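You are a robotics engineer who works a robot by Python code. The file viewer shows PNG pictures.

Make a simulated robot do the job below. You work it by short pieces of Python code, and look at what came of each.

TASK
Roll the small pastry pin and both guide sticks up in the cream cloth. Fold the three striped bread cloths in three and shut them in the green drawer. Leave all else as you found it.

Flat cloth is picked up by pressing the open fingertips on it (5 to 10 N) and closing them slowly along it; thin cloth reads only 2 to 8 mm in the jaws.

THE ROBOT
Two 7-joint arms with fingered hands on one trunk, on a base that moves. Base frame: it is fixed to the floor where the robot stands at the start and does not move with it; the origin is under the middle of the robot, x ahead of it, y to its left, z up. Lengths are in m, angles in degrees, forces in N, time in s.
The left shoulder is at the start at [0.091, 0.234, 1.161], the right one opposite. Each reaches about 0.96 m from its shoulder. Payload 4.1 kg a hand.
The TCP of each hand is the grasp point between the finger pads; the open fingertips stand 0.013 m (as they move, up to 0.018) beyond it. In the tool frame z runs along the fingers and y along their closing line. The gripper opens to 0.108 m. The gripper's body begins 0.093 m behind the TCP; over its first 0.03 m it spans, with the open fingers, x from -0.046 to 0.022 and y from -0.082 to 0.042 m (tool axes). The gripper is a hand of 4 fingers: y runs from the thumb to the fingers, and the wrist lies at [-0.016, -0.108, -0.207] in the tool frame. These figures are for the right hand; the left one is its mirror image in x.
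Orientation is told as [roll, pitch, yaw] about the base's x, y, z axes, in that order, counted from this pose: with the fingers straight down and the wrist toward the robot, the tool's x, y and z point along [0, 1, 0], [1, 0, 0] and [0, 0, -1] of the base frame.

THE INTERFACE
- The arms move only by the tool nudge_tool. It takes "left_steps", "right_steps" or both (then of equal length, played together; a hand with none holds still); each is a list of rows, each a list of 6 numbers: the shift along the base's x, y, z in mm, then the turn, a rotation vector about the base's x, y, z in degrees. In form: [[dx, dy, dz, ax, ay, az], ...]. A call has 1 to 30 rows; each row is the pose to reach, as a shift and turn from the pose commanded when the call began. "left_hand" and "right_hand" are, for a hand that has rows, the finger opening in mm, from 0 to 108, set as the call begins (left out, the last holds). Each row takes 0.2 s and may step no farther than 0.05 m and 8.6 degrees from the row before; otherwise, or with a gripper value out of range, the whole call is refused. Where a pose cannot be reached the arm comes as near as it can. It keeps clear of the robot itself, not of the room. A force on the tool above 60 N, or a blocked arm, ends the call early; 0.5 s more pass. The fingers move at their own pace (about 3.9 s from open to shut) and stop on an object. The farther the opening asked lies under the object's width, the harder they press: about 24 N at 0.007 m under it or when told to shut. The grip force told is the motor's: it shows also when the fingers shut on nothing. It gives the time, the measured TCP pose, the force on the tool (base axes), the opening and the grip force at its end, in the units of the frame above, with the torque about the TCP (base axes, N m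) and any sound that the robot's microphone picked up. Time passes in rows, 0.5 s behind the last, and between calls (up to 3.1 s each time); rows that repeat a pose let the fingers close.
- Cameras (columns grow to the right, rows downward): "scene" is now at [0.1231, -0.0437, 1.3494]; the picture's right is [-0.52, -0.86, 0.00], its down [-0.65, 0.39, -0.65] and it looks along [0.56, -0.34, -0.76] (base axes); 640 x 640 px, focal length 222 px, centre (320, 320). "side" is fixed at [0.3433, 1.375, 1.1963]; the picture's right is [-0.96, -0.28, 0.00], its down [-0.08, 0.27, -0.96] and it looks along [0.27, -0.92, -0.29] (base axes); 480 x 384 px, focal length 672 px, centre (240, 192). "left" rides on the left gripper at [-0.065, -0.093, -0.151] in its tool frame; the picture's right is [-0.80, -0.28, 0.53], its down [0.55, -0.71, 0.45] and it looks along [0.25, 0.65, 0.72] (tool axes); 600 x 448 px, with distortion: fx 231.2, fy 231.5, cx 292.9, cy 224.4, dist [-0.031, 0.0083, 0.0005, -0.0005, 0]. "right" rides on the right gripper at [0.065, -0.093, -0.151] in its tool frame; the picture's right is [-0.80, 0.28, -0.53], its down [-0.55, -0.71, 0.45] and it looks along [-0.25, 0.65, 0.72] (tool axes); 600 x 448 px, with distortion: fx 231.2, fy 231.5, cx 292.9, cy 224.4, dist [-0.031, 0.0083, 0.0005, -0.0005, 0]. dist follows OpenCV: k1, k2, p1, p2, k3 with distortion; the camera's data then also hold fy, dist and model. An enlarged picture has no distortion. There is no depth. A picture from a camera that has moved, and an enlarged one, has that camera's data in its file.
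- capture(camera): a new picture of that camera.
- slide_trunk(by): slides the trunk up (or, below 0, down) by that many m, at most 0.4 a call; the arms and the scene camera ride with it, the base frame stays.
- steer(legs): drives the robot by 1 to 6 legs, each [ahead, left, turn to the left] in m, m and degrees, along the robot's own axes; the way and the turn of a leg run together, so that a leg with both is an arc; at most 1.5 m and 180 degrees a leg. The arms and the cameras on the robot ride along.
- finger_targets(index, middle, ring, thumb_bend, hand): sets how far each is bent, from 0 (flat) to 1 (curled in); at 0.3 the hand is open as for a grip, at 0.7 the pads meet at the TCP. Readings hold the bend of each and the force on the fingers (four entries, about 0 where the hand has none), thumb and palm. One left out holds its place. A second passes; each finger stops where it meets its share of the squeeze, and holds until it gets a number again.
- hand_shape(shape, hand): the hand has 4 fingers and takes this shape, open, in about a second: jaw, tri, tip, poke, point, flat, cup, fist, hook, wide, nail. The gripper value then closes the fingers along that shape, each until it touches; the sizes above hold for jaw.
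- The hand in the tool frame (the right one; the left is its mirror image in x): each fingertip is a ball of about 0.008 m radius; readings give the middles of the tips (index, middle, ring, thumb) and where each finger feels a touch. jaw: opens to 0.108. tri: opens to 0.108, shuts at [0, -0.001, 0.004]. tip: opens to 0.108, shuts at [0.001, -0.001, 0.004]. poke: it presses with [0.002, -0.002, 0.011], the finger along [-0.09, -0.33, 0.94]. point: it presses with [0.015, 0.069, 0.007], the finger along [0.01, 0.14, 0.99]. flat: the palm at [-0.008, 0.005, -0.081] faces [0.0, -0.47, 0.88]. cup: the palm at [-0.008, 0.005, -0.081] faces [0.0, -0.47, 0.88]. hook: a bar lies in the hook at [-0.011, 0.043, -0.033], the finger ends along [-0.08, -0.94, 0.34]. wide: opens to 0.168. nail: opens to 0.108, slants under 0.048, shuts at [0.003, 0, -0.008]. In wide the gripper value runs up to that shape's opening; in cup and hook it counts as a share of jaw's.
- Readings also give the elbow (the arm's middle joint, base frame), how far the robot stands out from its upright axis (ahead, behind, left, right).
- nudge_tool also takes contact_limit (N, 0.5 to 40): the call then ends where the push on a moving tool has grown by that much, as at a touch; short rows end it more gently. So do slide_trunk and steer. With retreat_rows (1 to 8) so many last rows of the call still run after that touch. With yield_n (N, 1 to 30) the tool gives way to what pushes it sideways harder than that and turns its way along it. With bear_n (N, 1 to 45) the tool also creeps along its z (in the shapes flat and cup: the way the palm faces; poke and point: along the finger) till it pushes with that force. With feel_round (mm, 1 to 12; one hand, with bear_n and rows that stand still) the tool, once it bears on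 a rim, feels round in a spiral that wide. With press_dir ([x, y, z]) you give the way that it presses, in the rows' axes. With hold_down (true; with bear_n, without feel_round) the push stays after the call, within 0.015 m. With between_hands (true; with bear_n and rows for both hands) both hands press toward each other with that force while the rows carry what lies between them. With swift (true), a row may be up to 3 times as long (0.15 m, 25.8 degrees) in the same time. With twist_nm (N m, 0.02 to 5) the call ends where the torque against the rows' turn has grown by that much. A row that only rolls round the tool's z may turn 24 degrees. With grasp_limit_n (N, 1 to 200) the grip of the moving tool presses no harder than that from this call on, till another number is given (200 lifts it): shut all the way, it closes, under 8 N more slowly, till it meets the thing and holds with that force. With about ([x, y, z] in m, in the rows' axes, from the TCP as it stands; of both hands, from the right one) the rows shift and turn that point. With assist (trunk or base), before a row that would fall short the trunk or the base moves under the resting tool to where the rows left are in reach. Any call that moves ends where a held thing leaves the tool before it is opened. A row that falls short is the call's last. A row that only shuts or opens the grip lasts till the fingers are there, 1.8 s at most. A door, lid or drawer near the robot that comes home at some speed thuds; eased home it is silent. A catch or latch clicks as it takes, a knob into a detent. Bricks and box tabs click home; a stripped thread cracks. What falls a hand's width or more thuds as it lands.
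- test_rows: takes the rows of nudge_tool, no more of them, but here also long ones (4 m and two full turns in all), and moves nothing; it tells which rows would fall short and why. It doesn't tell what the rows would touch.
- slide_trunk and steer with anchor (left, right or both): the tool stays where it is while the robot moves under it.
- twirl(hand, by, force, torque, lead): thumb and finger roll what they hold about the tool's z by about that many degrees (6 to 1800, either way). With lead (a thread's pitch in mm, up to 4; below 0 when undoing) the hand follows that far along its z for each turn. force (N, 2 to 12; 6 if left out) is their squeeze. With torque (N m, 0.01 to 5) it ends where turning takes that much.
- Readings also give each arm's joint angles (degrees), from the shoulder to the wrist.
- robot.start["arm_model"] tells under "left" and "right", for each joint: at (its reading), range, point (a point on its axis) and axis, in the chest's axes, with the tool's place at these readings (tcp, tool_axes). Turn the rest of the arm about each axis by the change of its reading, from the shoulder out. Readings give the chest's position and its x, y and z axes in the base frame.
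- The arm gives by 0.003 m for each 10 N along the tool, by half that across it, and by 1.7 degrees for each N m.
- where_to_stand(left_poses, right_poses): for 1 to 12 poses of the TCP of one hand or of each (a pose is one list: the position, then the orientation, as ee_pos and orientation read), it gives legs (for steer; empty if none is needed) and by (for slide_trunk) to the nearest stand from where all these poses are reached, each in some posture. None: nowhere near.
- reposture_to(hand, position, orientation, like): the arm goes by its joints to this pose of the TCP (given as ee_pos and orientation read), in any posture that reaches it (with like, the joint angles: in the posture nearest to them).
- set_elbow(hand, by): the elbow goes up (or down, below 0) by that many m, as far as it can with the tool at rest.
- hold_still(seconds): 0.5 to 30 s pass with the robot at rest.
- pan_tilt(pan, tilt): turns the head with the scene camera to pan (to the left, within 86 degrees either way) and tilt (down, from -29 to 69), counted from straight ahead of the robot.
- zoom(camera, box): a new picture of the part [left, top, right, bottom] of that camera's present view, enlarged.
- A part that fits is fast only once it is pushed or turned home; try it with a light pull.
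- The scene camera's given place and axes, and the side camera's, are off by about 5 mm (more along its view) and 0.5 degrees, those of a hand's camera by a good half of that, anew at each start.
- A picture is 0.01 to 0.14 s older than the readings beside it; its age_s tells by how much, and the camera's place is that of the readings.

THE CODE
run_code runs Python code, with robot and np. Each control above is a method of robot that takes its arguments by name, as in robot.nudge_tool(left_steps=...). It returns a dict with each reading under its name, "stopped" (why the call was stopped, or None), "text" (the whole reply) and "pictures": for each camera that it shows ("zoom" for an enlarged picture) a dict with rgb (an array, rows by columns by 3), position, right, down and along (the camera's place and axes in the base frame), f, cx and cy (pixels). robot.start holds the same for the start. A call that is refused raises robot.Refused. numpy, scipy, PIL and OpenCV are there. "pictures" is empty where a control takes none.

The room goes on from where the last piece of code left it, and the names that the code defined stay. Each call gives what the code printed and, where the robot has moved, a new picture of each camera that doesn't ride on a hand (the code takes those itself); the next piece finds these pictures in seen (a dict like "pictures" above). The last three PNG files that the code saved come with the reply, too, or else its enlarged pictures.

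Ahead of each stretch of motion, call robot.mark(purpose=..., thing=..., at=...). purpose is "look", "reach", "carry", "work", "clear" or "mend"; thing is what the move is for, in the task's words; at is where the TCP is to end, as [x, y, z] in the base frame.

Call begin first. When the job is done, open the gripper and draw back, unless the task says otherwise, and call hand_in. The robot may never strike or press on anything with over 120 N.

Request:
begin()

```text
The code runs in /workdir/runs/start0.
time: 0.0
left_ee_pos: [0.6743, -0.02, 0.942]
left_orientation: [0.1, 0.1, 0.1]
left_wrist_force: [0.0, 0.0, 0.0]
left_wrist_torque: [0.0, 0.0, 0.0]
left_gripper_width: 0.1075
left_gripper_force: 0.2
left_shape: jaw
left_bend: [0.3, 0.3, 0.3, 0.3]
left_finger forces: [0.0, 0.0, 0.0, 0.0, 0.0, 0.0]
left_fingertips: [[-0.0095, 0.0613, 0.0043], [0.0107, 0.061, 0.0038], [0.0287, 0.0617, -0.0004], [0.0078, -0.0615, 0.0018]]
left_joint angles: [76.3, 31.6, -69.9, 104.9, 44.8, -89.7, 86.4]
left_elbow: [0.461, 0.321, 1.105]
right_ee_pos: [0.4187, -0.4927, 1.0354]
right_orientation: [0.0, 0.2, 0.3]
right_wrist_force: [0.0, 0.0, 0.0]
right_wrist_torque: [0.0, 0.0, 0.0]
right_gripper_width: 0.1079
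right_gripper_force: 0.1
right_shape: jaw
right_bend: [0.3, 0.3, 0.3, 0.3]
right_finger forces: [0.0, 0.0, 0.1, 0.0, 0.0, 0.0]
right_fingertips: [[0.0095, 0.0609, 0.0045], [-0.01, 0.062, 0.004], [-0.0276, 0.0619, -0.0004], [-0.0073, -0.061, 0.0019]]
right_joint angles: [23.3, 140.3, -55.5, 123.1, -36.3, 16.2, 156.8]
right_elbow: [0.021, -0.5061, 1.417]
trunk travel left (down, up): [-0.652, 0.288]
robot x, y, heading: [-0.0003, -0.0011, 0.1]
stands out: [0.76, 0.29, 0.38, 0.62]
chest position: [0.0037, -0.0019, 1.1448]
chest axes: [[1.0, 0.0, -0.0032], [0.0, 1.0, 0.0017], [0.0032, -0.0017, 1.0]]
head pan, tilt: [-31.0, 49.0]
at 0 s; pictures: scene, side
```

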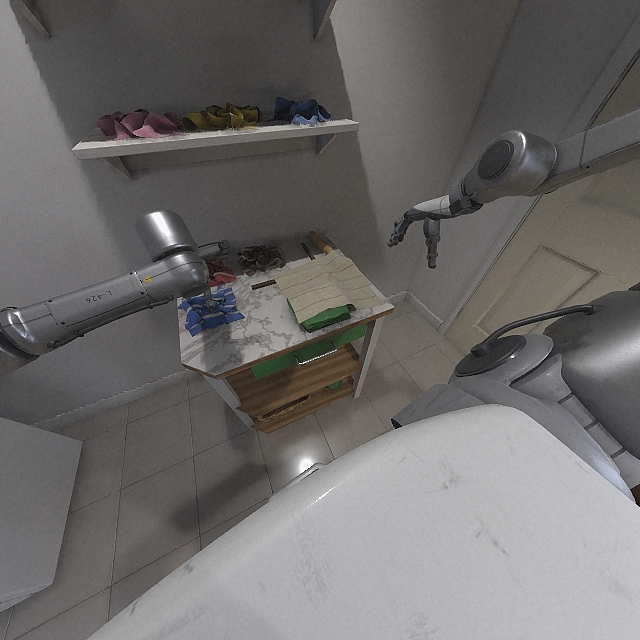

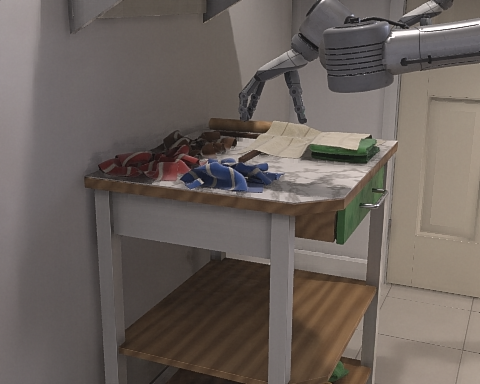

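```python
from PIL import Image
import os, json
print(os.getcwd())
print(robot.start.keys())
for k,v in robot.start['pictures'].items():
    print(k,{a:b for a,b in v.items() if a!='rgb'})
def save(p,name):
    Image.fromarray(np.asarray(p['rgb']).astype('uint8')).save(name)
z1=robot.zoom(camera='scene',box=[160,200,420,460])['pictures']['zoom']; save(z1,'z1.png')
z2=robot.zoom(camera='scene',box=[240,215,400,375])['pictures']['zoom']; save(z2,'z2.png')
z3=robot.zoom(camera='side',box=[70,80,410,280])['pictures']['zoom']; save(z3,'z3.png')
print({a:b for a,b in z1.items() if a!='rgb'}, z1['rgb'].shape, z3['rgb'].shape)
```

```text
/workdir/runs/start0
dict_keys(['stopped', 'text', 'time', 'left_ee_pos', 'left_orientation', 'left_wrist_force', 'left_wrist_torque', 'left_gripper_width', 'left_gripper_force', 'left_shape', 'left_bend', 'left_finger forces', 'left_fingertips', 'left_joint angles', 'left_elbow', 'right_ee_pos', 'right_orientation', 'right_wrist_force', 'right_wrist_torque', 'right_gripper_width', 'right_gripper_force', 'right_shape', 'right_bend', 'right_finger forces', 'right_fingertips', 'right_joint angles', 'right_elbow', 'trunk travel left (down, up)', 'robot x, y, heading', 'stands out', 'chest position', 'chest axes', 'head pan, tilt', 'pictures', 'arm_model'])
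scene {'position': array([ 0.1231, -0.0437,  1.3494]), 'right': array([-5.158e-01, -8.567e-01,  2.000e-04]), 'down': array([-0.6485,  0.3903, -0.6535]), 'along': array([ 0.5598, -0.3372, -0.7569]), 'f': 221.7, 'cx': 320.0, 'cy': 320.0, 'age_s': 0.109}
right {'position': array([ 0.3255, -0.4275,  1.1869]), 'right': array([ 0.288 , -0.7973,  0.5305]), 'down': array([-0.7045, -0.5516, -0.4465]), 'along': array([ 0.6485, -0.2452, -0.7206]), 'f': 231.2, 'cx': 292.9, 'cy': 224.4, 'fy': 231.5, 'dist': array([-0.031 ,  0.0083,  0.0005, -0.0005,  0.    ]), 'model': 'radial', 'age_s': 0.117}
left {'position': array([ 0.5814, -0.0849,  1.0933]), 'right': array([-0.2825, -0.7967, -0.5343]), 'down': array([-0.7063,  0.5496, -0.4461]), 'along': array([ 0.649 ,  0.2513, -0.7181]), 'f': 231.2, 'cx': 292.9, 'cy': 224.4, 'fy': 231.5, 'dist': array([-0.031 ,  0.0083,  0.0005, -0.0005,  0.    ]), 'model': 'radial', 'age_s': 0.105}
side {'position': array([0.3433, 1.375 , 1.1963]), 'right': array([-0.9601, -0.2797,  0.    ]), 'down': array([-0.0801,  0.2747, -0.9582]), 'along': array([ 0.2681, -0.9199, -0.2862]), 'f': 671.9, 'cx': 240.0, 'cy': 192.0, 'age_s': 0.118}
{'position': array([ 0.1231, -0.0437,  1.3494]), 'right': array([-5.158e-01, -8.567e-01,  2.000e-04]), 'down': array([-0.6485,  0.3903, -0.6535]), 'along': array([ 0.5598, -0.3372, -0.7569]), 'f': 545.7, 'cx': 393.8, 'cy': 295.4, 'age_s': 0.109} (640, 640, 3) (384, 480, 3)
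at 0 s; pictures: z1.png, z2.png, z3.png
```

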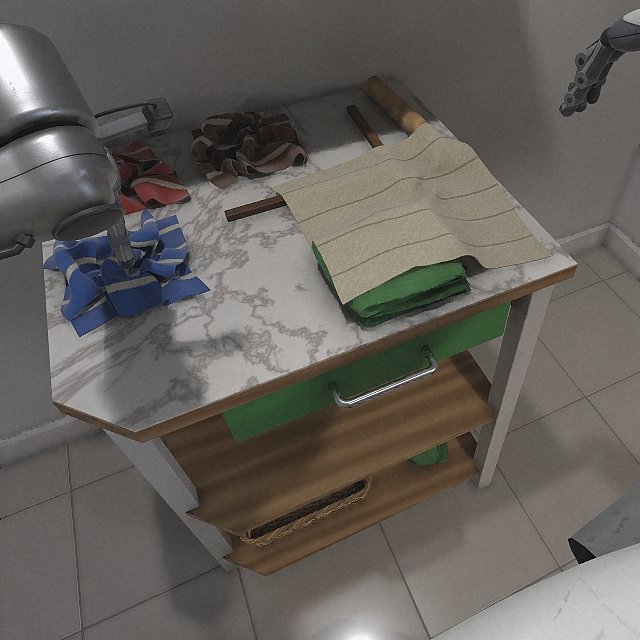

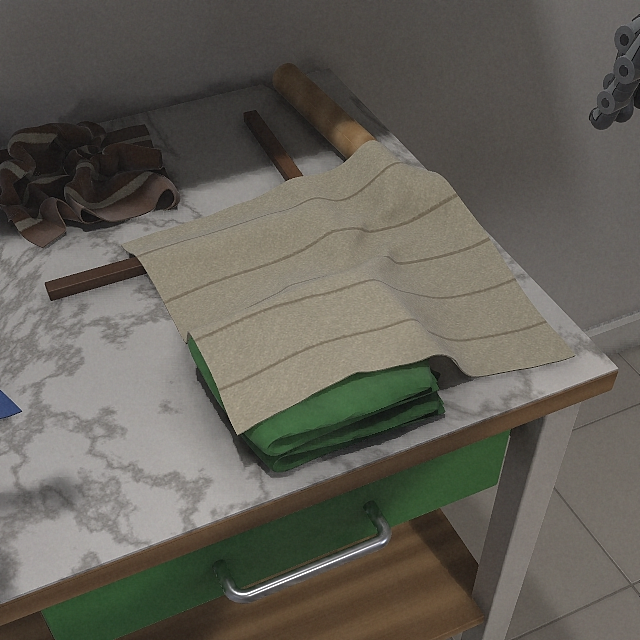

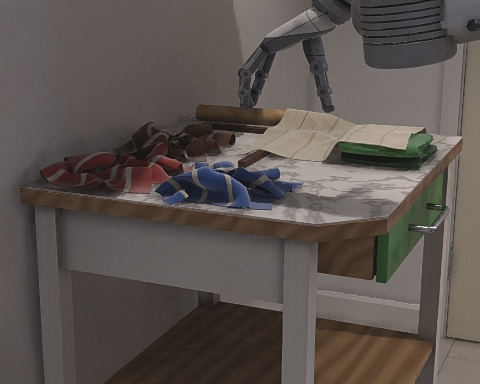

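```python
L=robot.capture(camera='left')['pictures']['left']; save(L,'l.png')
R=robot.capture(camera='right')['pictures']['right']; save(R,'r.png')
z1=robot.zoom(camera='scene',box=[60,50,380,210])['pictures']['zoom']; save(z1,'z1.png')
print(json.dumps(robot.start['arm_model'],default=lambda x: np.asarray(x).tolist()))
```

```text
{"left": {"at": [76.3, 31.59, -69.93, 104.91, 44.79, -89.7, 86.37], "range": [[-66.0, 170.0], [-23.0, 147.0], [-147.0, 147.0], [2.0, 144.0], [-164.0, 164.0], [-115.0, 115.0], [-172.0, 172.0]], "point": [[0.0663, 0.1676, 0.0002], [0.0874, 0.2363, 0.016], [0.1955, 0.2713, -0.0004], [0.4576, 0.3231, -0.0388], [0.4946, 0.2193, -0.0393], [0.5588, -0.0004, 0.0083], [0.5922, -0.0004, -0.0355]], "axis": [[0.001, -0.9558, -0.2939], [0.2339, -0.2855, 0.9294], [-0.9415, -0.3051, 0.1432], [-0.1364, -0.0436, -0.9897], [-0.0555, 0.9978, -0.0363], [-0.7936, -0.0662, -0.6048], [-0.6062, 0.0005, 0.7953]], "slides": [false, false, false, false, false, false, false], "tcp": [0.6682, -0.0168, -0.1981], "tool_axes": [[-0.0019, 1.0, -0.0021], [1.0, 0.002, 0.0055], [0.0055, -0.0021, -1.0]]}, "right": {"at": [23.33, 140.35, -55.51, 123.08, -36.28, 16.17, 156.79], "range": [[-66.0, 170.0], [-23.0, 147.0], [-147.0, 147.0], [2.0, 144.0], [-164.0, 164.0], [-115.0, 115.0], [-172.0, 172.0]], "point": [[0.0663, -0.1637, 0.0008], [0.0749, -0.2368, 0.0026], [0.0498, -0.3115, 0.0862], [0.0161, -0.5031, 0.2732], [0.1069, -0.5412, 0.2236], [0.3033, -0.5053, 0.1019], [0.3365, -0.5053, 0.0581]], "axis": [[-0.001, -0.9548, 0.2971], [-0.917, -0.1177, -0.3811], [-0.219, -0.6501, 0.7276], [0.567, 0.5221, 0.6371], [0.7849, -0.1077, -0.6102], [0.3091, 0.9215, 0.235], [0.6042, 0.0005, -0.7968]], "slides": [false, false, false, false, false, false, false], "tcp": [0.412, -0.4892, -0.1048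], "tool_axes": [[-0.0052, 1.0, -0.0033], [1.0, 0.0052, 0.003], [0.003, -0.0033, -1.0]]}}
at 0 s; pictures: l.png, r.png, z1.png
```

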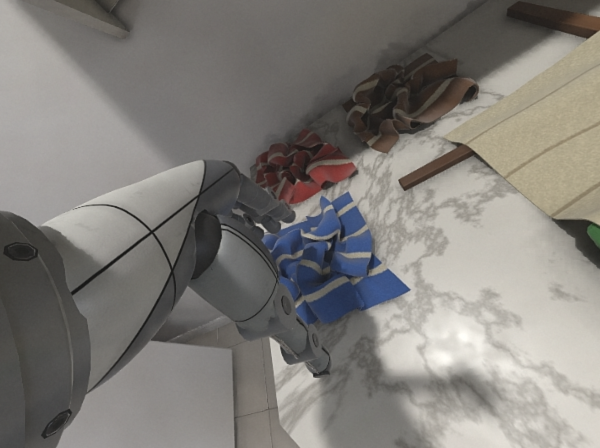

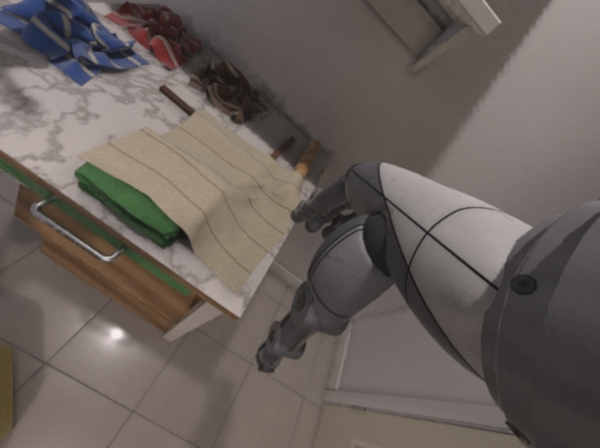

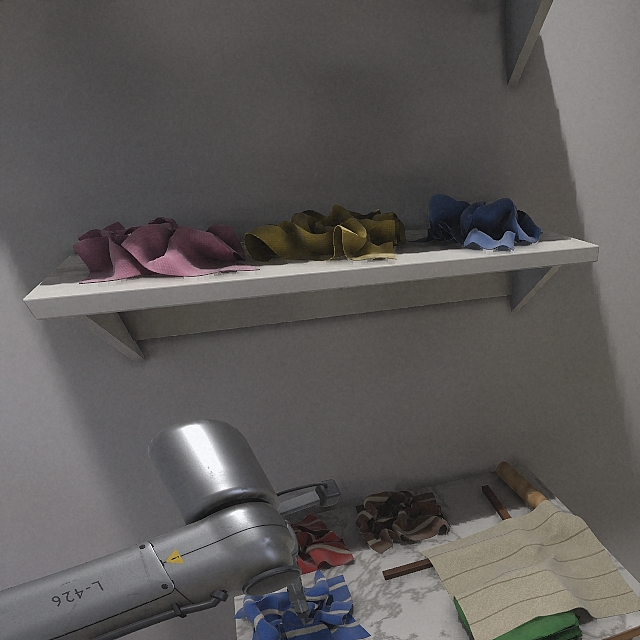

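```python
import cv2
def ray(p,u,v):
    if 'dist' in p and p.get('dist') is not None:
        K=np.array([[p['f'],0,p['cx']],[0,p.get('fy',p['f']),p['cy']],[0,0,1]])
        x,y=cv2.undistortPoints(np.array([[[u,v]]],float),K,np.array(p['dist'],float))[0,0]
    else:
        x,y=(u-p['cx'])/p['f'],(v-p['cy'])/p['f']
    d=np.array(p['right'])*x+np.array(p['down'])*y+np.array(p['along'])
    return np.array(p['position'],float),d/np.linalg.norm(d)
def onz(p,u,v,z):
    o,d=ray(p,u,v); return o+d*(z-o[2])/d[2]
def proj(p,P):
    P=np.atleast_2d(np.asarray(P,float))-np.array(p['position'])
    X=P@np.array(p['right']);Y=P@np.array(p['down']);Z=P@np.array(p['along'])
    x=X/Z;y=Y/Z
    if 'dist' in p and p.get('dist') is not None:
        k1,k2,p1,p2,k3=p['dist'];r2=x*x+y*y
        rad=1+k1*r2+k2*r2*r2+k3*r2**3
        x,y=x*rad+2*p1*x*y+p2*(r2+2*x*x), y*rad+p1*(r2+2*y*y)+2*p2*x*y
    return np.stack([x*p['f']+p['cx'],y*p.get('fy',p['f'])+p['cy']],-1)
def tri(*obs):
    A=np.zeros((3,3));b=np.zeros(3);rs=[]
    for p,u,v in obs:
        o,d=ray(p,u,v);M=np.eye(3)-np.outer(d,d);A+=M;b+=M@o;rs.append((o,M))
    X=np.linalg.solve(A,b)
    return X.round(4),[round(float(np.linalg.norm(M@(X-o))),4) for o,M in rs]
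S0=robot.zoom(camera='scene',box=[160,200,420,460])['pictures']['zoom']
S1=robot.zoom(camera='scene',box=[240,215,400,375])['pictures']['zoom']
D0=robot.zoom(camera='side',box=[70,80,410,280])['pictures']['zoom']
D1=robot.zoom(camera='side',box=[190,100,410,276])['pictures']['zoom']; save(D1,'d1.png')
D2=robot.zoom(camera='side',box=[70,100,290,276])['pictures']['zoom']; save(D2,'d2.png')
print('front right corner',tri((S0,577,263),(D0,463,137),(R,241,317)))
print('chamfer front',tri((S0,137,433),(D0,388,220)))
print('chamfer left',tri((S0,52,403),(D0,319,225)))
print('stick end',tri((S0,226,214),(D0,243,162),(L,402,182),(R,162,87)))
print('blue corner',tri((S0,209,291),(L,410,290),(R,83,85)))
print('cream corner',tri((S0,551,256),(R,242,294)))
print('pin end',tri((S0,371,84),(D0,199,112),(R,315,146)))
print('handle l',tri((S0,345,404),(D0,432,230),(R,36,213)))
print('handle r',tri((S0,434,366),(D0,444,208),(R,108,256)))
```

```text
front right corner (array([ 0.4415, -0.5383,  0.7952]), [0.0085, 0.0078, 0.0008])
chamfer front (array([0.5072, 0.056 , 0.7897]), [0.0033, 0.0033])
chamfer left (array([0.5926, 0.1287, 0.7958]), [0.0017, 0.0017])
stick end (array([ 0.7849, -0.1537,  0.8087]), [0.0047, 0.0034, 0.0048, 0.0036])
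blue corner (array([ 0.6609, -0.0827,  0.8016]), [0.0025, 0.0021, 0.0005])
cream corner (array([ 0.4776, -0.5213,  0.7962]), [0.0025, 0.0025])
pin end (array([ 0.9901, -0.5215,  0.8163]), [0.0083, 0.0032, 0.0054])
handle l (array([ 0.4602, -0.1738,  0.7084]), [0.0067, 0.0035, 0.0037])
handle r (array([ 0.4505, -0.3032,  0.712 ]), [0.0059, 0.0042, 0.0035])
at 0 s; pictures: d1.png, d2.png
```

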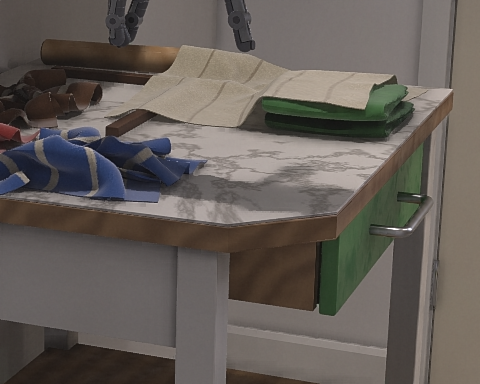

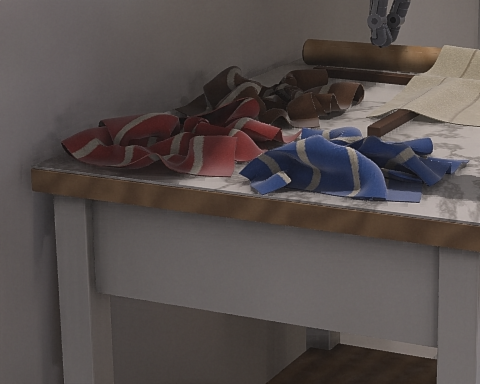

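```python
from PIL import ImageDraw
ZT=0.795
def ortho(p,z=None,x0=0.38,x1=1.10,y0=-0.68,y1=0.22,s=1000,grid=0.05,name=None,gain=1.0):
    z=ZT if z is None else z
    H=int((x1-x0)*s);W=int((y1-y0)*s)
    X=x1-(np.arange(H)+.5)/s;Y=y1-(np.arange(W)+.5)/s
    XX,YY=np.meshgrid(X,Y,indexing='ij')
    P=np.stack([XX.ravel(),YY.ravel(),np.full(XX.size,z)],-1)
    uv=proj(p,P).reshape(H,W,2).astype('float32')
    zc=((P-np.array(p['position']))@np.array(p['along'])).reshape(H,W)
    uv[zc<0.03]=-10
    im=cv2.remap(np.asarray(p['rgb']).astype('uint8'),uv[...,0]-0.5*0,uv[...,1],cv2.INTER_CUBIC)
    im=np.clip(im.astype(float)*gain,0,255).astype('uint8')
    I=Image.fromarray(im).convert('RGBA')
    if grid:
        O=Image.new('RGBA',I.size,(0,0,0,0));d=ImageDraw.Draw(O)
        for x in np.arange(np.ceil(x0/grid)*grid,x1,grid):
            v=(x1-x)*s;d.line([(0,v),(W,v)],fill=(0,255,255,60));d.text((2,v-11),'%.2f'%x,fill=(255,255,0,255))
        for y in np.arange(np.ceil(y0/grid)*grid,y1,grid):
            u=(y1-y)*s;d.line([(u,0),(u,H)],fill=(0,255,255,60));d.text((u+2,2),'%.2f'%y,fill=(255,255,0,255))
        I=Image.alpha_composite(I,O)
    I=I.convert('RGB')
    if name: I.save(name)
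    return I
ortho(S0,name='o1.png',gain=1.3);ortho(R,name='o2.png',gain=1.3);ortho(L,name='o3.png',gain=1.2)
```

```text
at 0 s; pictures: o1.png, o2.png, o3.png
```

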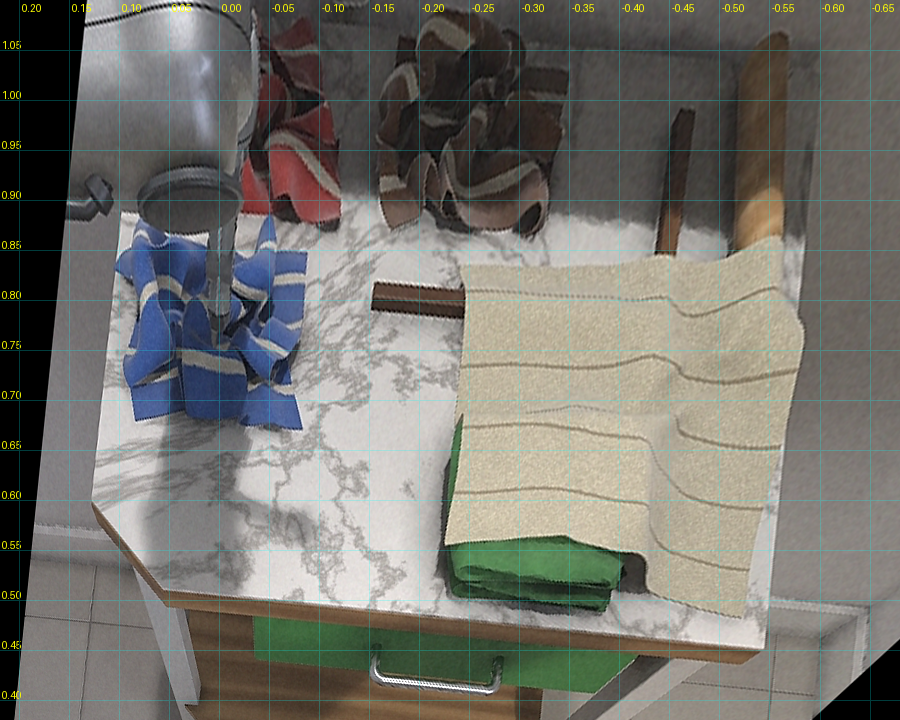

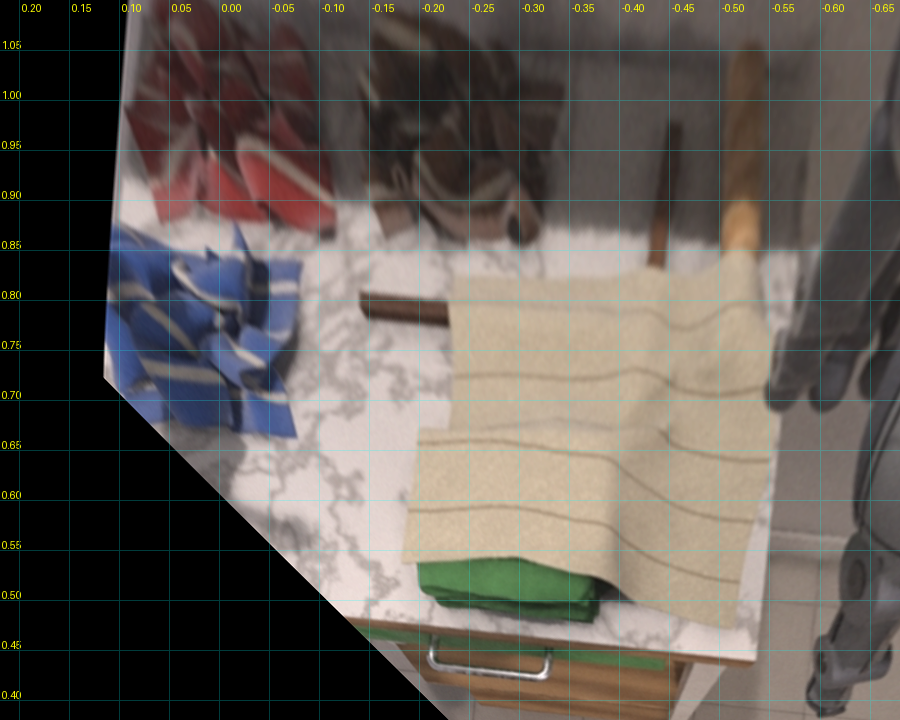

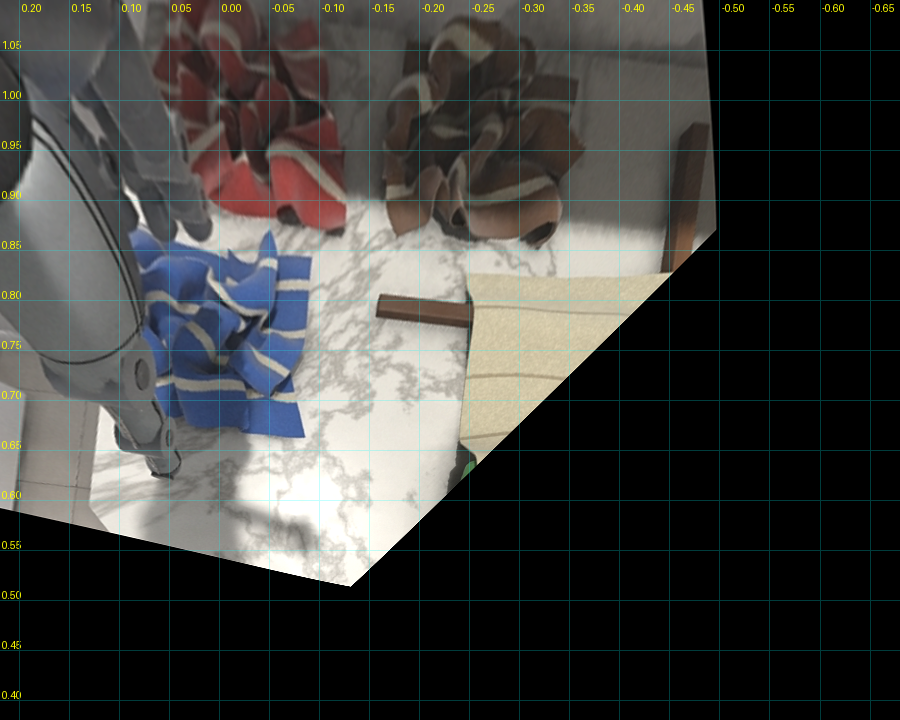

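```python
SC=robot.start['pictures']['scene']; SD=robot.start['pictures']['side']
print('room corner',onz(SC,408,298,0),'door foot',onz(SC,443,335,0),'wall foot',onz(SC,170,392,0),onz(SC,50,432,0),'cabinet',onz(SC,82,442,0),onz(SC,55,585,0))
print('yellow',onz(R,12,345,0),onz(R,12,440,0))
print('shelf right front corner',tri((SC,358,123),(R,497,22)))
print('bracket right tip',tri((SC,318,154),(R,411,69),(SD,205,22)))
print('bracket left tip',tri((SC,131,180),(SD,72,33)))
print('back left corner',onz(D2,33,167,ZT))
a=robot.zoom(camera='scene',box=[225,335,385,455])['pictures']['zoom']; save(a,'z1.png')
a=robot.zoom(camera='scene',box=[280,220,360,300])['pictures']['zoom']; save(a,'z2.png'); S2=a
a=robot.zoom(camera='side',box=[195,105,325,185])['pictures']['zoom']; save(a,'z3.png'); D3=a
```

```text
room corner [ 0.94099228 -1.43992399  0.        ] door foot [ 0.51015398 -1.36798024  0.        ] wall foot [1.09509008 0.47028021 0.        ] [1.19087024 1.07738383 0.        ] cabinet [1.03740605 0.91967523 0.        ] [0.4750242  0.96803875 0.        ]
yellow [ 0.26144926 -0.09446657  0.        ] [ 0.07513095 -0.28249453  0.        ]
shelf right front corner (array([ 0.7865, -0.5693,  1.2371]), [0.0009, 0.0009])
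bracket right tip (array([ 1.0244, -0.5806,  1.1131]), [0.0067, 0.0019, 0.0051])
bracket left tip (array([1.1018, 0.0582, 1.1105]), [0.0003, 0.0003])
back left corner [1.08949888 0.06594032 0.795     ]
at 0 s; pictures: z1.png, z2.png, z3.png
```

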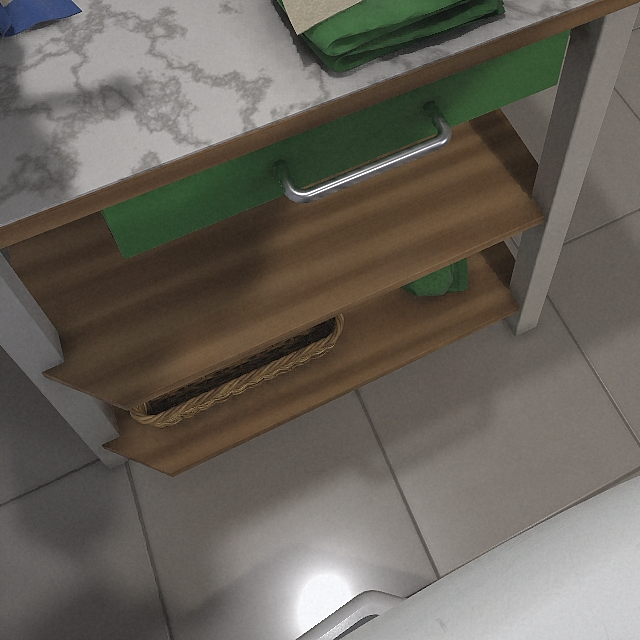

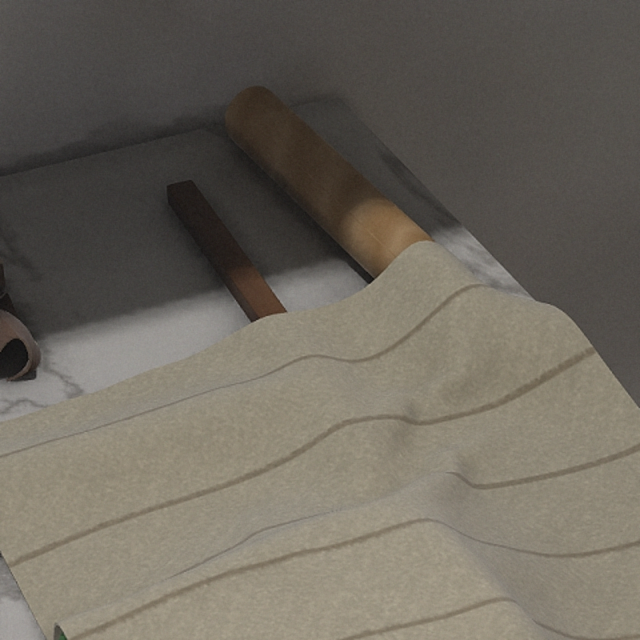

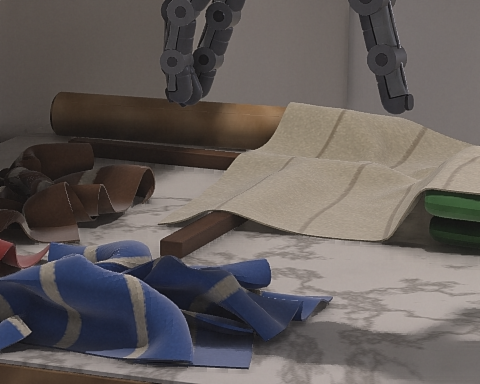

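```python
from scipy.spatial.transform import Rotation as Rot
AM=robot.start['arm_model']
def fk_chest(side,q):
    m=AM[side];Rm=np.eye(3);t=np.zeros(3);pts=[];axs=[]
    for i in range(7):
        p=Rm@np.array(m['point'][i])+t;a=Rm@np.array(m['axis'][i]);a/=np.linalg.norm(a)
        pts.append(p);axs.append(a)
        Ri=Rot.from_rotvec(a*np.radians(q[i]-m['at'][i])).as_matrix()
        Rm=Ri@Rm;t=Ri@(t-p)+p
    return np.array(pts),np.array(axs),Rm@np.array(m['tcp'])+t,Rm@np.array(m['tool_axes']).T
def fk(side,r,q=None):
    q=r[side+'_joint angles'] if q is None else q
    C=np.array(r['chest axes']).T;c=np.array(r['chest position'])
    p,a,t,Rt=fk_chest(side,q)
    return p@C.T+c,a@C.T,C@t+c,C@Rt
st=robot.start
def overlay(p,r,name,scale=2):
    I=Image.fromarray(np.asarray(p['rgb']).astype('uint8')).resize((p['rgb'].shape[1]*scale,p['rgb'].shape[0]*scale),Image.LANCZOS);d=ImageDraw.Draw(I)
    for side in('left','right'):
        P,A,t,Rt=fk(side,r)
        pts=np.vstack([P[2:],t]);uv=proj(p,pts)*scale
        d.line([tuple(x) for x in uv],fill=(255,0,0),width=1)
        for i,col in((5,(0,255,0)),(6,(0,255,255))):
            for s in(-0.1,-0.05,0,0.05,0.1,0.15):
                u=proj(p,P[i]+A[i]*s)[0]*scale;d.ellipse([u[0]-2,u[1]-2,u[0]+2,u[1]+2],fill=col)
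        for f in r[side+'_fingertips']:
            u=proj(p,t+Rt@np.array(f))[0]*scale;d.ellipse([u[0]-2,u[1]-2,u[0]+2,u[1]+2],fill=(255,255,0))
    I.save(name);return I
overlay(SC,st,'a.png').crop((0,200,1280,760)).save('a.png');overlay(SD,st,'b.png')
for s in('left','right'): print(fk(s,st)[0].round(3),fk(s,st)[2].round(4))
```

```text
[[ 0.07   0.166  1.145]
 [ 0.091  0.234  1.161]
 [ 0.199  0.269  1.144]
 [ 0.461  0.321  1.105]
 [ 0.498  0.218  1.104]
 [ 0.563 -0.002  1.151]
 [ 0.596 -0.002  1.108]] [ 0.6714 -0.0183  0.9447]
[[ 0.07  -0.166  1.145]
 [ 0.079 -0.239  1.147]
 [ 0.054 -0.314  1.23 ]
 [ 0.021 -0.506  1.417]
 [ 0.112 -0.544  1.367]
 [ 0.307 -0.507  1.244]
 [ 0.34  -0.507  1.201]] [ 0.4152 -0.4905  1.0373]
at 0 s; pictures: a.png, b.png
```

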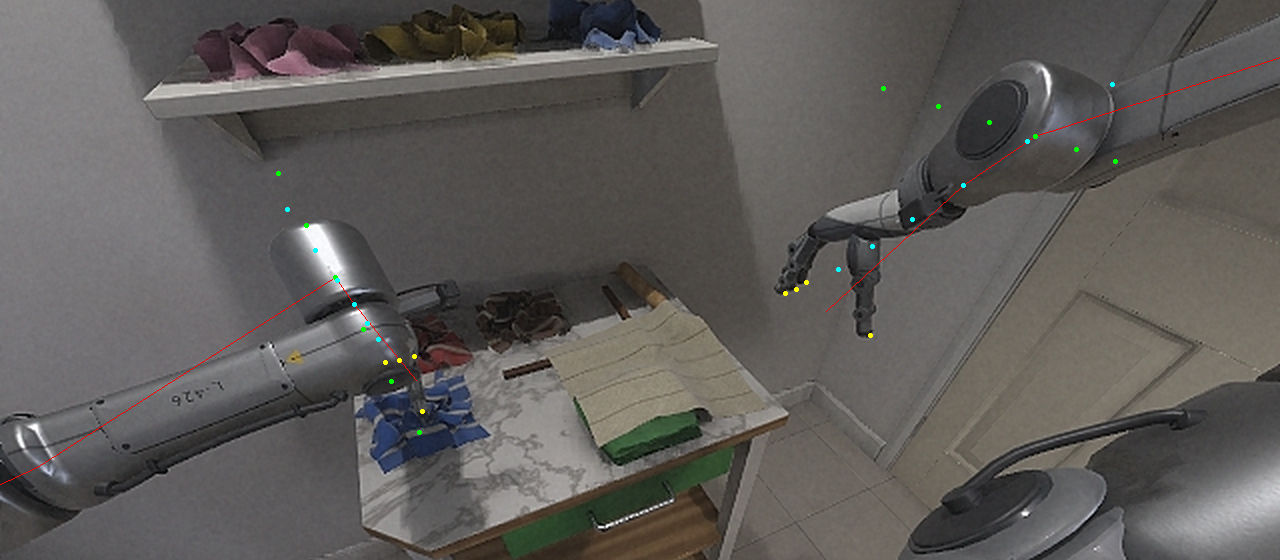

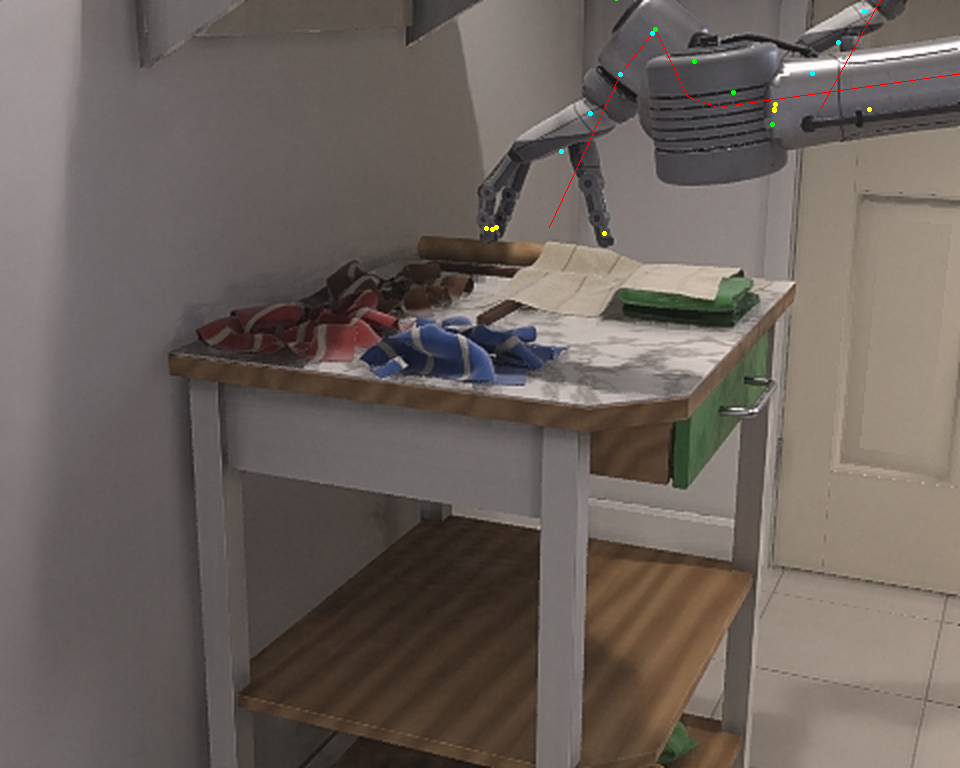

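```python
LOG=[('scene',S0,st),('scene',S1,st),('left',L,st),('right',R,st)]
def brief(r,sides=('left','right')):
    print('t',r['time'],'stopped:',r['stopped'])
    for s in sides:
        print(' ',s,'pos',r[s+'_ee_pos'],'ori',r[s+'_orientation'],'F',r[s+'_wrist_force'],'w',r[s+'_gripper_width'],'gf',r[s+'_gripper_force'],'ff',r[s+'_finger forces'])
        print('    q',r[s+'_joint angles'],'elbow',r[s+'_elbow'])
robot.mark(purpose='reach',thing='guide sticks and pastry pin',at=[0.674,-0.02,0.942])
r=robot.steer(legs=[[0.083,-0.273,-5.9]],anchor='left')
brief(r);print(r['robot x, y, heading'],r['stands out'])
robot.mark(purpose='look',thing='cream cloth',at=r['left_ee_pos'])
r=robot.pan_tilt(pan=0,tilt=48)
print(r['text'])
```

```text
t 6.4 stopped: None
  left pos [0.6761, -0.0196, 0.9424] ori [0.0, -0.2, 0.1] F [-0.8, -0.8, -0.1] w 0.1075 gf 0.0 ff [0.0, 0.0, 0.0, 0.1, 0.0, 0.1]
    q [52.8, 82.4, -58.9, 134.7, 47.6, -72.1, 78.9] elbow [0.374, 0.281, 1.158]
  right pos [0.4384, -0.8097, 1.0359] ori [0.0, 0.2, -5.4] F [-1.0, 0.4, -0.9] w 0.1079 gf 0.1 ff [0.0, 0.1, 0.0, 0.1, 0.2, 0.1]
    q [23.1, 140.2, -55.4, 122.9, -36.0, 16.2, 156.5] elbow [0.042, -0.785, 1.417]
[0.0761, -0.2767, -5.6] [0.66, 0.29, 0.66, 0.62]
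time: 7.7
left_ee_pos: [0.6764, -0.0199, 0.9423]
left_orientation: [0.0, -0.2, 0.1]
left_wrist_force: [-0.6, -0.9, -0.1]
left_wrist_torque: [0.13, -0.1, 0.08]
left_gripper_width: 0.1075
left_gripper_force: 0.1
left_shape: jaw
left_bend: [0.3, 0.3, 0.3, 0.3]
left_finger forces: [0.0, 0.0, 0.0, 0.0, 0.0, 0.1]
left_fingertips: [[-0.0095, 0.0613, 0.0043], [0.0107, 0.061, 0.0038], [0.0287, 0.0617, -0.0004], [0.0078, -0.0615, 0.0018]]
left_joint angles: [52.8, 82.3, -58.9, 134.7, 47.6, -72.1, 78.9]
left_elbow: [0.374, 0.281, 1.158]
right_ee_pos: [0.4386, -0.81, 1.0357]
right_orientation: [0.0, 0.3, -5.5]
right_wrist_force: [-1.0, 0.4, -0.8]
right_wrist_torque: [-0.03, -0.21, -0.03]
right_gripper_width: 0.1079
right_gripper_force: 0.0
right_shape: jaw
right_bend: [0.3, 0.3, 0.3, 0.3]
right_finger forces: [0.0, 0.1, 0.0, 0.0, 0.0, 0.0]
right_fingertips: [[0.0095, 0.0609, 0.0045], [-0.01, 0.062, 0.004], [-0.0276, 0.0619, -0.0004], [-0.0073, -0.061, 0.0019]]
right_joint angles: [23.1, 140.2, -55.4, 122.9, -36.0, 16.2, 156.5]
right_elbow: [0.043, -0.784, 1.417]
trunk travel left (down, up): [-0.652, 0.288]
robot x, y, heading: [0.0761, -0.2766, -5.6]
stands out: [0.66, 0.29, 0.66, 0.62]
chest position: [0.0742, -0.2793, 1.1449]
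chest axes: [[0.995, -0.1002, -0.0024], [0.1002, 0.995, 0.0002], [0.0024, -0.0005, 1.0]]
head pan, tilt: [-0.1, 48.0]
at 8 s; pictures: scene, side
```

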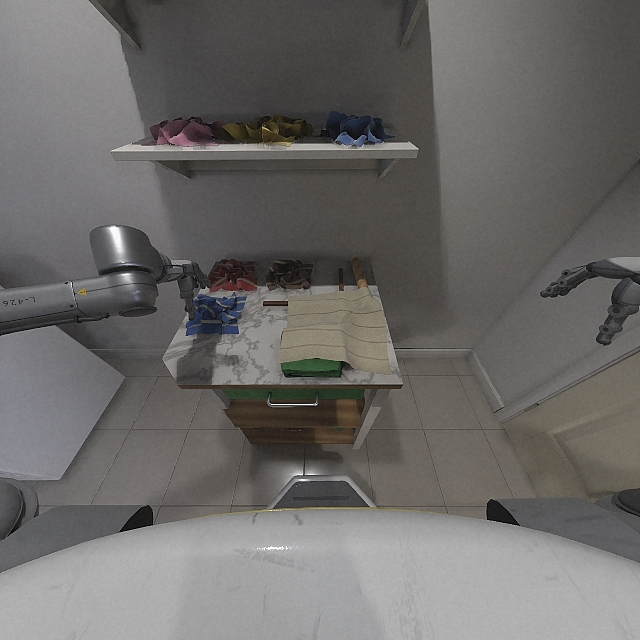

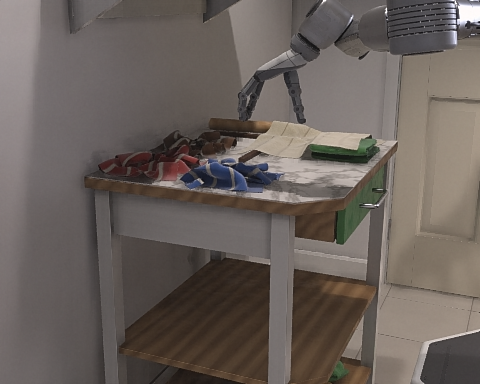

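```python
cur=r
def Z(cam,box,name=None):
    rr=robot.zoom(camera=cam,box=box);p=rr['pictures']['zoom']
    if name: save(p,name)
    return p
def cap(cam,name=None):
    p=robot.capture(camera=cam)['pictures'][cam]
    if name: save(p,name)
    return p
A0=Z('scene',[160,200,410,450],'z1.png')
A1=Z('scene',[260,245,410,395],'z2.png')
A2=Z('scene',[160,245,310,395],'z3.png')
L1=cap('left');R1=cap('right')
print({a:b for a,b in A0.items() if a!='rgb'})
rr=robot.capture(camera='left');print(rr.keys())
```

```text
{'position': array([ 0.2051, -0.2927,  1.351 ]), 'right': array([-1.021e-01, -9.948e-01, -2.000e-04]), 'down': array([-0.7411,  0.0763, -0.667 ]), 'along': array([ 0.6635, -0.0679, -0.7451]), 'f': 567.5, 'cx': 409.6, 'cy': 307.2, 'age_s': 0.132}
dict_keys(['stopped', 'text', 'taken', 'pictures'])
at 8 s; pictures: z1.png, z2.png, z3.png
```

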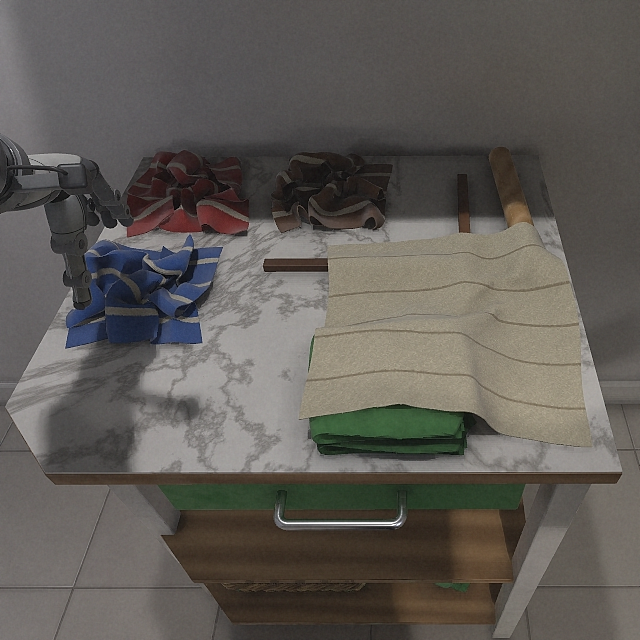

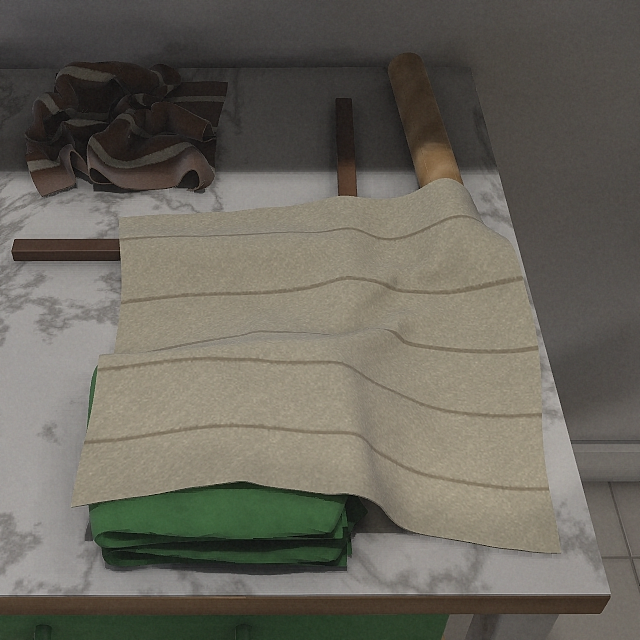

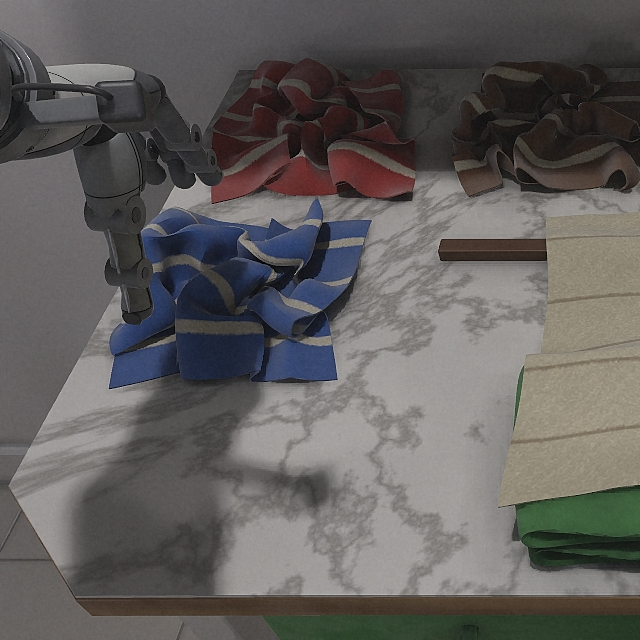

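```python
from scipy.optimize import least_squares
CAL={c:np.zeros(6) for c in('scene','side','left','right')}
def corr(p,cam,cal=None):
    c=(CAL if cal is None else cal)[cam]
    Rm=np.stack([p['right'],p['down'],p['along']],1).astype(float)
    U,_,Vt=np.linalg.svd(Rm);Rm=U@Vt
    R2=Rm@Rot.from_rotvec(c[3:]).as_matrix()
    q=dict(p);q['position']=np.array(p['position'])+Rm@c[:3];q['right'],q['down'],q['along']=R2[:,0],R2[:,1],R2[:,2]
    return q
TH=np.radians(-5.7);O=np.array([0.446,-0.54])
eu=np.array([np.cos(TH),np.sin(TH),0]);ev=np.array([-np.sin(TH),np.cos(TH),0]);ez=np.array([0,0,1.])
def W(u,v,h=0.): return np.array([O[0],O[1],ZT])+u*eu+v*ev+h*ez
def T(P): d=np.asarray(P,float)-np.array([O[0],O[1],ZT]);return np.array([d@eu,d@ev,d@ez])
def rect(p,h=0,u0=-0.05,u1=0.62,v0=-0.06,v1=0.74,s=1000):
    H=int(round((u1-u0)*s));Wd=int(round((v1-v0)*s))
    UU,VV=np.meshgrid(u1-(np.arange(H)+.5)/s,v1-(np.arange(Wd)+.5)/s,indexing='ij')
    P=W(0,0,h)+UU.reshape(-1,1)*eu+VV.reshape(-1,1)*ev
    uv=proj(p,P).reshape(H,Wd,2).astype('float32')
    Pc=P-np.array(p['position']);zc=(Pc@np.array(p['along']));bad=(zc<0.03)|(zc<0.45*np.linalg.norm(Pc,axis=1))
    uv[bad.reshape(H,Wd)]=-10
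    return cv2.remap(np.asarray(p['rgb']).astype('uint8'),uv[...,0]-.5,uv[...,1]-.5,cv2.INTER_CUBIC)
def top(p,name=None,h=0,u0=-0.05,u1=0.62,v0=-0.06,v1=0.74,s=1200,grid=0.05,gamma=0.75):
    im=rect(p,h,u0,u1,v0,v1,s);im=(255*(im/255.)**gamma).astype('uint8')
    I=Image.fromarray(im).convert('RGBA');Oo=Image.new('RGBA',I.size,(0,0,0,0));d=ImageDraw.Draw(Oo)
    for x in np.arange(np.ceil(u0/grid-1e-6)*grid,u1,grid):
        y=(u1-x)*s;d.line([(0,y),(I.size[0],y)],fill=(0,255,255,70));d.text((2,y-11),'%.2f'%x,fill=(255,255,0,255))
    for y in np.arange(np.ceil(v0/grid-1e-6)*grid,v1,grid):
        x=(v1-y)*s;d.line([(x,0),(x,I.size[1])],fill=(0,255,255,70));d.text((x+2,2),'%.2f'%y,fill=(255,255,0,255))
    I=Image.alpha_composite(I,Oo).convert('RGB')
    if name:I.save(name)
    return I
def hp(im):
    g=cv2.cvtColor(im,cv2.COLOR_RGB2GRAY).astype('float32')+5
    g=np.log(g);return cv2.GaussianBlur(g,(0,0),1.5)-cv2.GaussianBlur(g,(0,0),8)
REF=hp(rect(A0))
PTS=[(u,v) for u in np.arange(0.035,0.15,0.035) for v in np.arange(0.38,0.62,0.04)]+[(u,v) for u in np.arange(0.175,0.27,0.035) for v in(0.38,0.42,0.45)]+[(0.345,0.40),(0.345,0.44),(0.025,0.12),(0.025,0.08)]
OBS=[]   # (cam,pic,point index,pixel)
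def addobs(cam,p,pts=None,thr=0.6,hw=22,sr=22):
    pc=corr(p,cam);G=hp(rect(pc));n=0;offs=[]
    for i,(u,v) in enumerate(PTS):
        y=int(round((0.62-u)*1000));x=int(round((0.74-v)*1000))
        t=REF[y-hw:y+hw,x-hw:x+hw];g=G[y-hw-sr:y+hw+sr,x-hw-sr:x+hw+sr]
        if g.shape!=(2*(hw+sr),)*2: continue
        m=cv2.matchTemplate(g,t,cv2.TM_CCOEFF_NORMED);_,mx,_,(a,b)=cv2.minMaxLoc(m)
        if mx<thr or a in(0,2*sr) or b in(0,2*sr): continue
        da=0.5*(m[b,a-1]-m[b,a+1])/(m[b,a-1]-2*m[b,a]+m[b,a+1]);db=0.5*(m[b-1,a]-m[b+1,a])/(m[b-1,a]-2*m[b,a]+m[b+1,a])
        P=W(u-(b+db-sr)/1000,v-(a+da-sr)/1000)
        OBS.append((cam,{k:w for k,w in p.items() if k!='rgb'},i,proj(pc,P)[0]));n+=1;offs.append((-(b+db-sr),-(a+da-sr)))
    print(cam,n,np.round(np.median(offs,0),1) if n else None)
for c,p in(('scene',A0),('scene',S0),('left',L),('right',R),('left',L1),('right',R1)): addobs(c,p)
def solve(zprior=(0.795,0.02)):
    global ZCAL
    cams=['scene','left','right'];n=len(PTS)
    P0=np.array([W(u,v)[:2] for u,v in PTS])
    def res(x):
        cal={c:x[6*i:6*i+6] for i,c in enumerate(cams)};z=x[18];P=x[19:].reshape(n,2);out=[];cache={}
        for cam,p,i,uv in OBS:
            key=(cam,tuple(p['position']),p['f'],p['cx'])
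            if key not in cache: cache[key]=corr(p,cam,cal)
            pc=cache[key];X=np.array([P[i,0],P[i,1],z])
            out+=list((proj(pc,X)[0]-uv)/p['f']*np.linalg.norm(X-pc['position'])/0.0007)
        for c in cams:
            k=1 if c=='scene' else 0.55
            out+=list(cal[c][:3]/(np.array([.004,.004,.006])*k))+list(cal[c][3:]/(np.radians(.4)*k))
        out.append((z-zprior[0])/zprior[1]);out+=list(((P-P0)/0.1).ravel())
        return np.array(out)
    s=least_squares(res,np.r_[np.concatenate([CAL[c] for c in cams]),zprior[0],P0.ravel()],loss='soft_l1',x_scale=1e-3)
    for i,c in enumerate(cams): CAL[c]=s.x[6*i:6*i+6];print(c,(CAL[c][:3]*1000).round(1),np.degrees(CAL[c][3:]).round(2))
    ZCAL=s.x[18];print('z',ZCAL,'rms',np.sqrt(np.mean(s.fun[:2*len(OBS)]**2)))
solve()
top(corr(A0,'scene'),'o1.png')
```

```text
scene 37 [-0.  0.]
scene 35 [ 2.1 -1.9]
left 22 [-5.3 -5.4]
right 22 [-6.5  1.5]
left 22 [-5.4 -5.1]
right 0 None
scene [-0.7  1.   0.3] [-0.18  0.18  0.52]
left [ 0.1 -0.4  3.9] [-0.12 -0.12 -0.06]
right [ 1.9 -1.4  1. ] [-0.09  0.12  0.15]
z 0.7989591635616801 rms 1.24142754436572
at 8 s; pictures: o1.png
```

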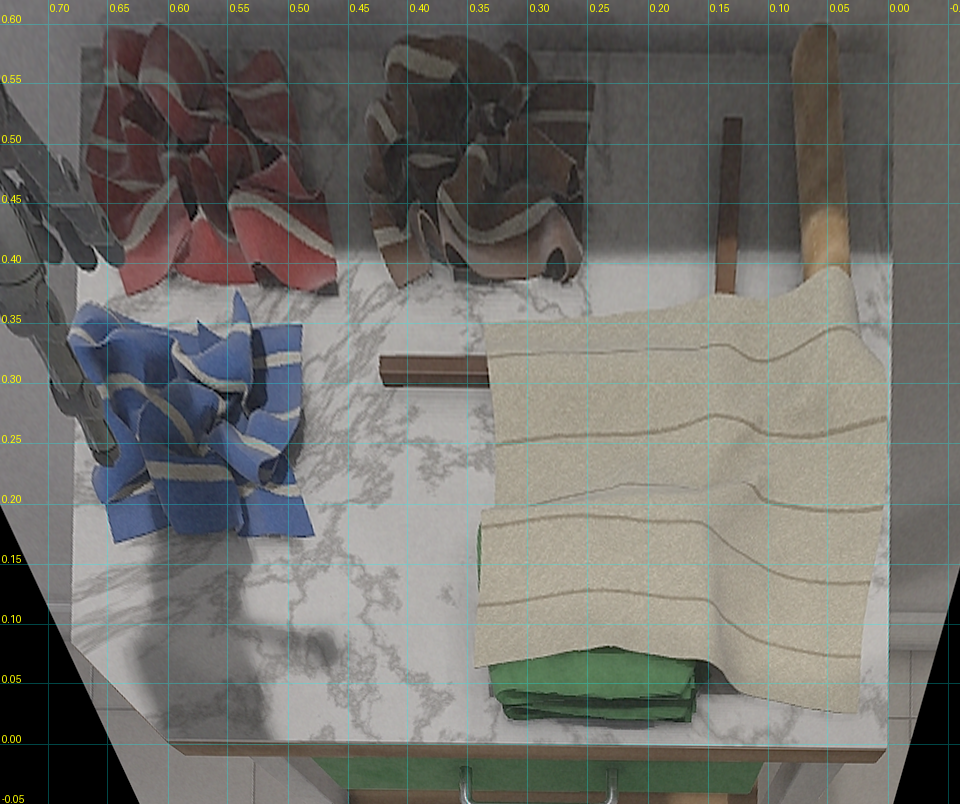

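```python
ZT=0.7995
def C(p,cam): return corr(p,cam)
a0=C(A0,'scene');a1=C(A1,'scene');a2=C(A2,'scene')
for nm,uv in(('FR',(621,473)),('FL',(47,473)),('BR',(538,155))): print(nm,onz(a0,*uv,ZT).round(4),T(onz(a0,*uv,ZT)).round(4))
B1=C(Z('scene',[325,250,385,310],'z1.png'),'scene')
B2=C(Z('scene',[255,280,305,330],'z2.png'),'scene')
B3=Z('side',[200,108,280,172],'z3.png')
```

```text
FR [ 0.4397 -0.5349  0.7995] [-0.0067  0.0045  0.    ]
FL [0.5066 0.0536 0.7995] [0.0013 0.5967 0.    ]
BR [ 1.0112 -0.5998  0.7995] [ 0.5683 -0.0033  0.    ]
at 8 s; pictures: z1.png, z2.png, z3.png
```

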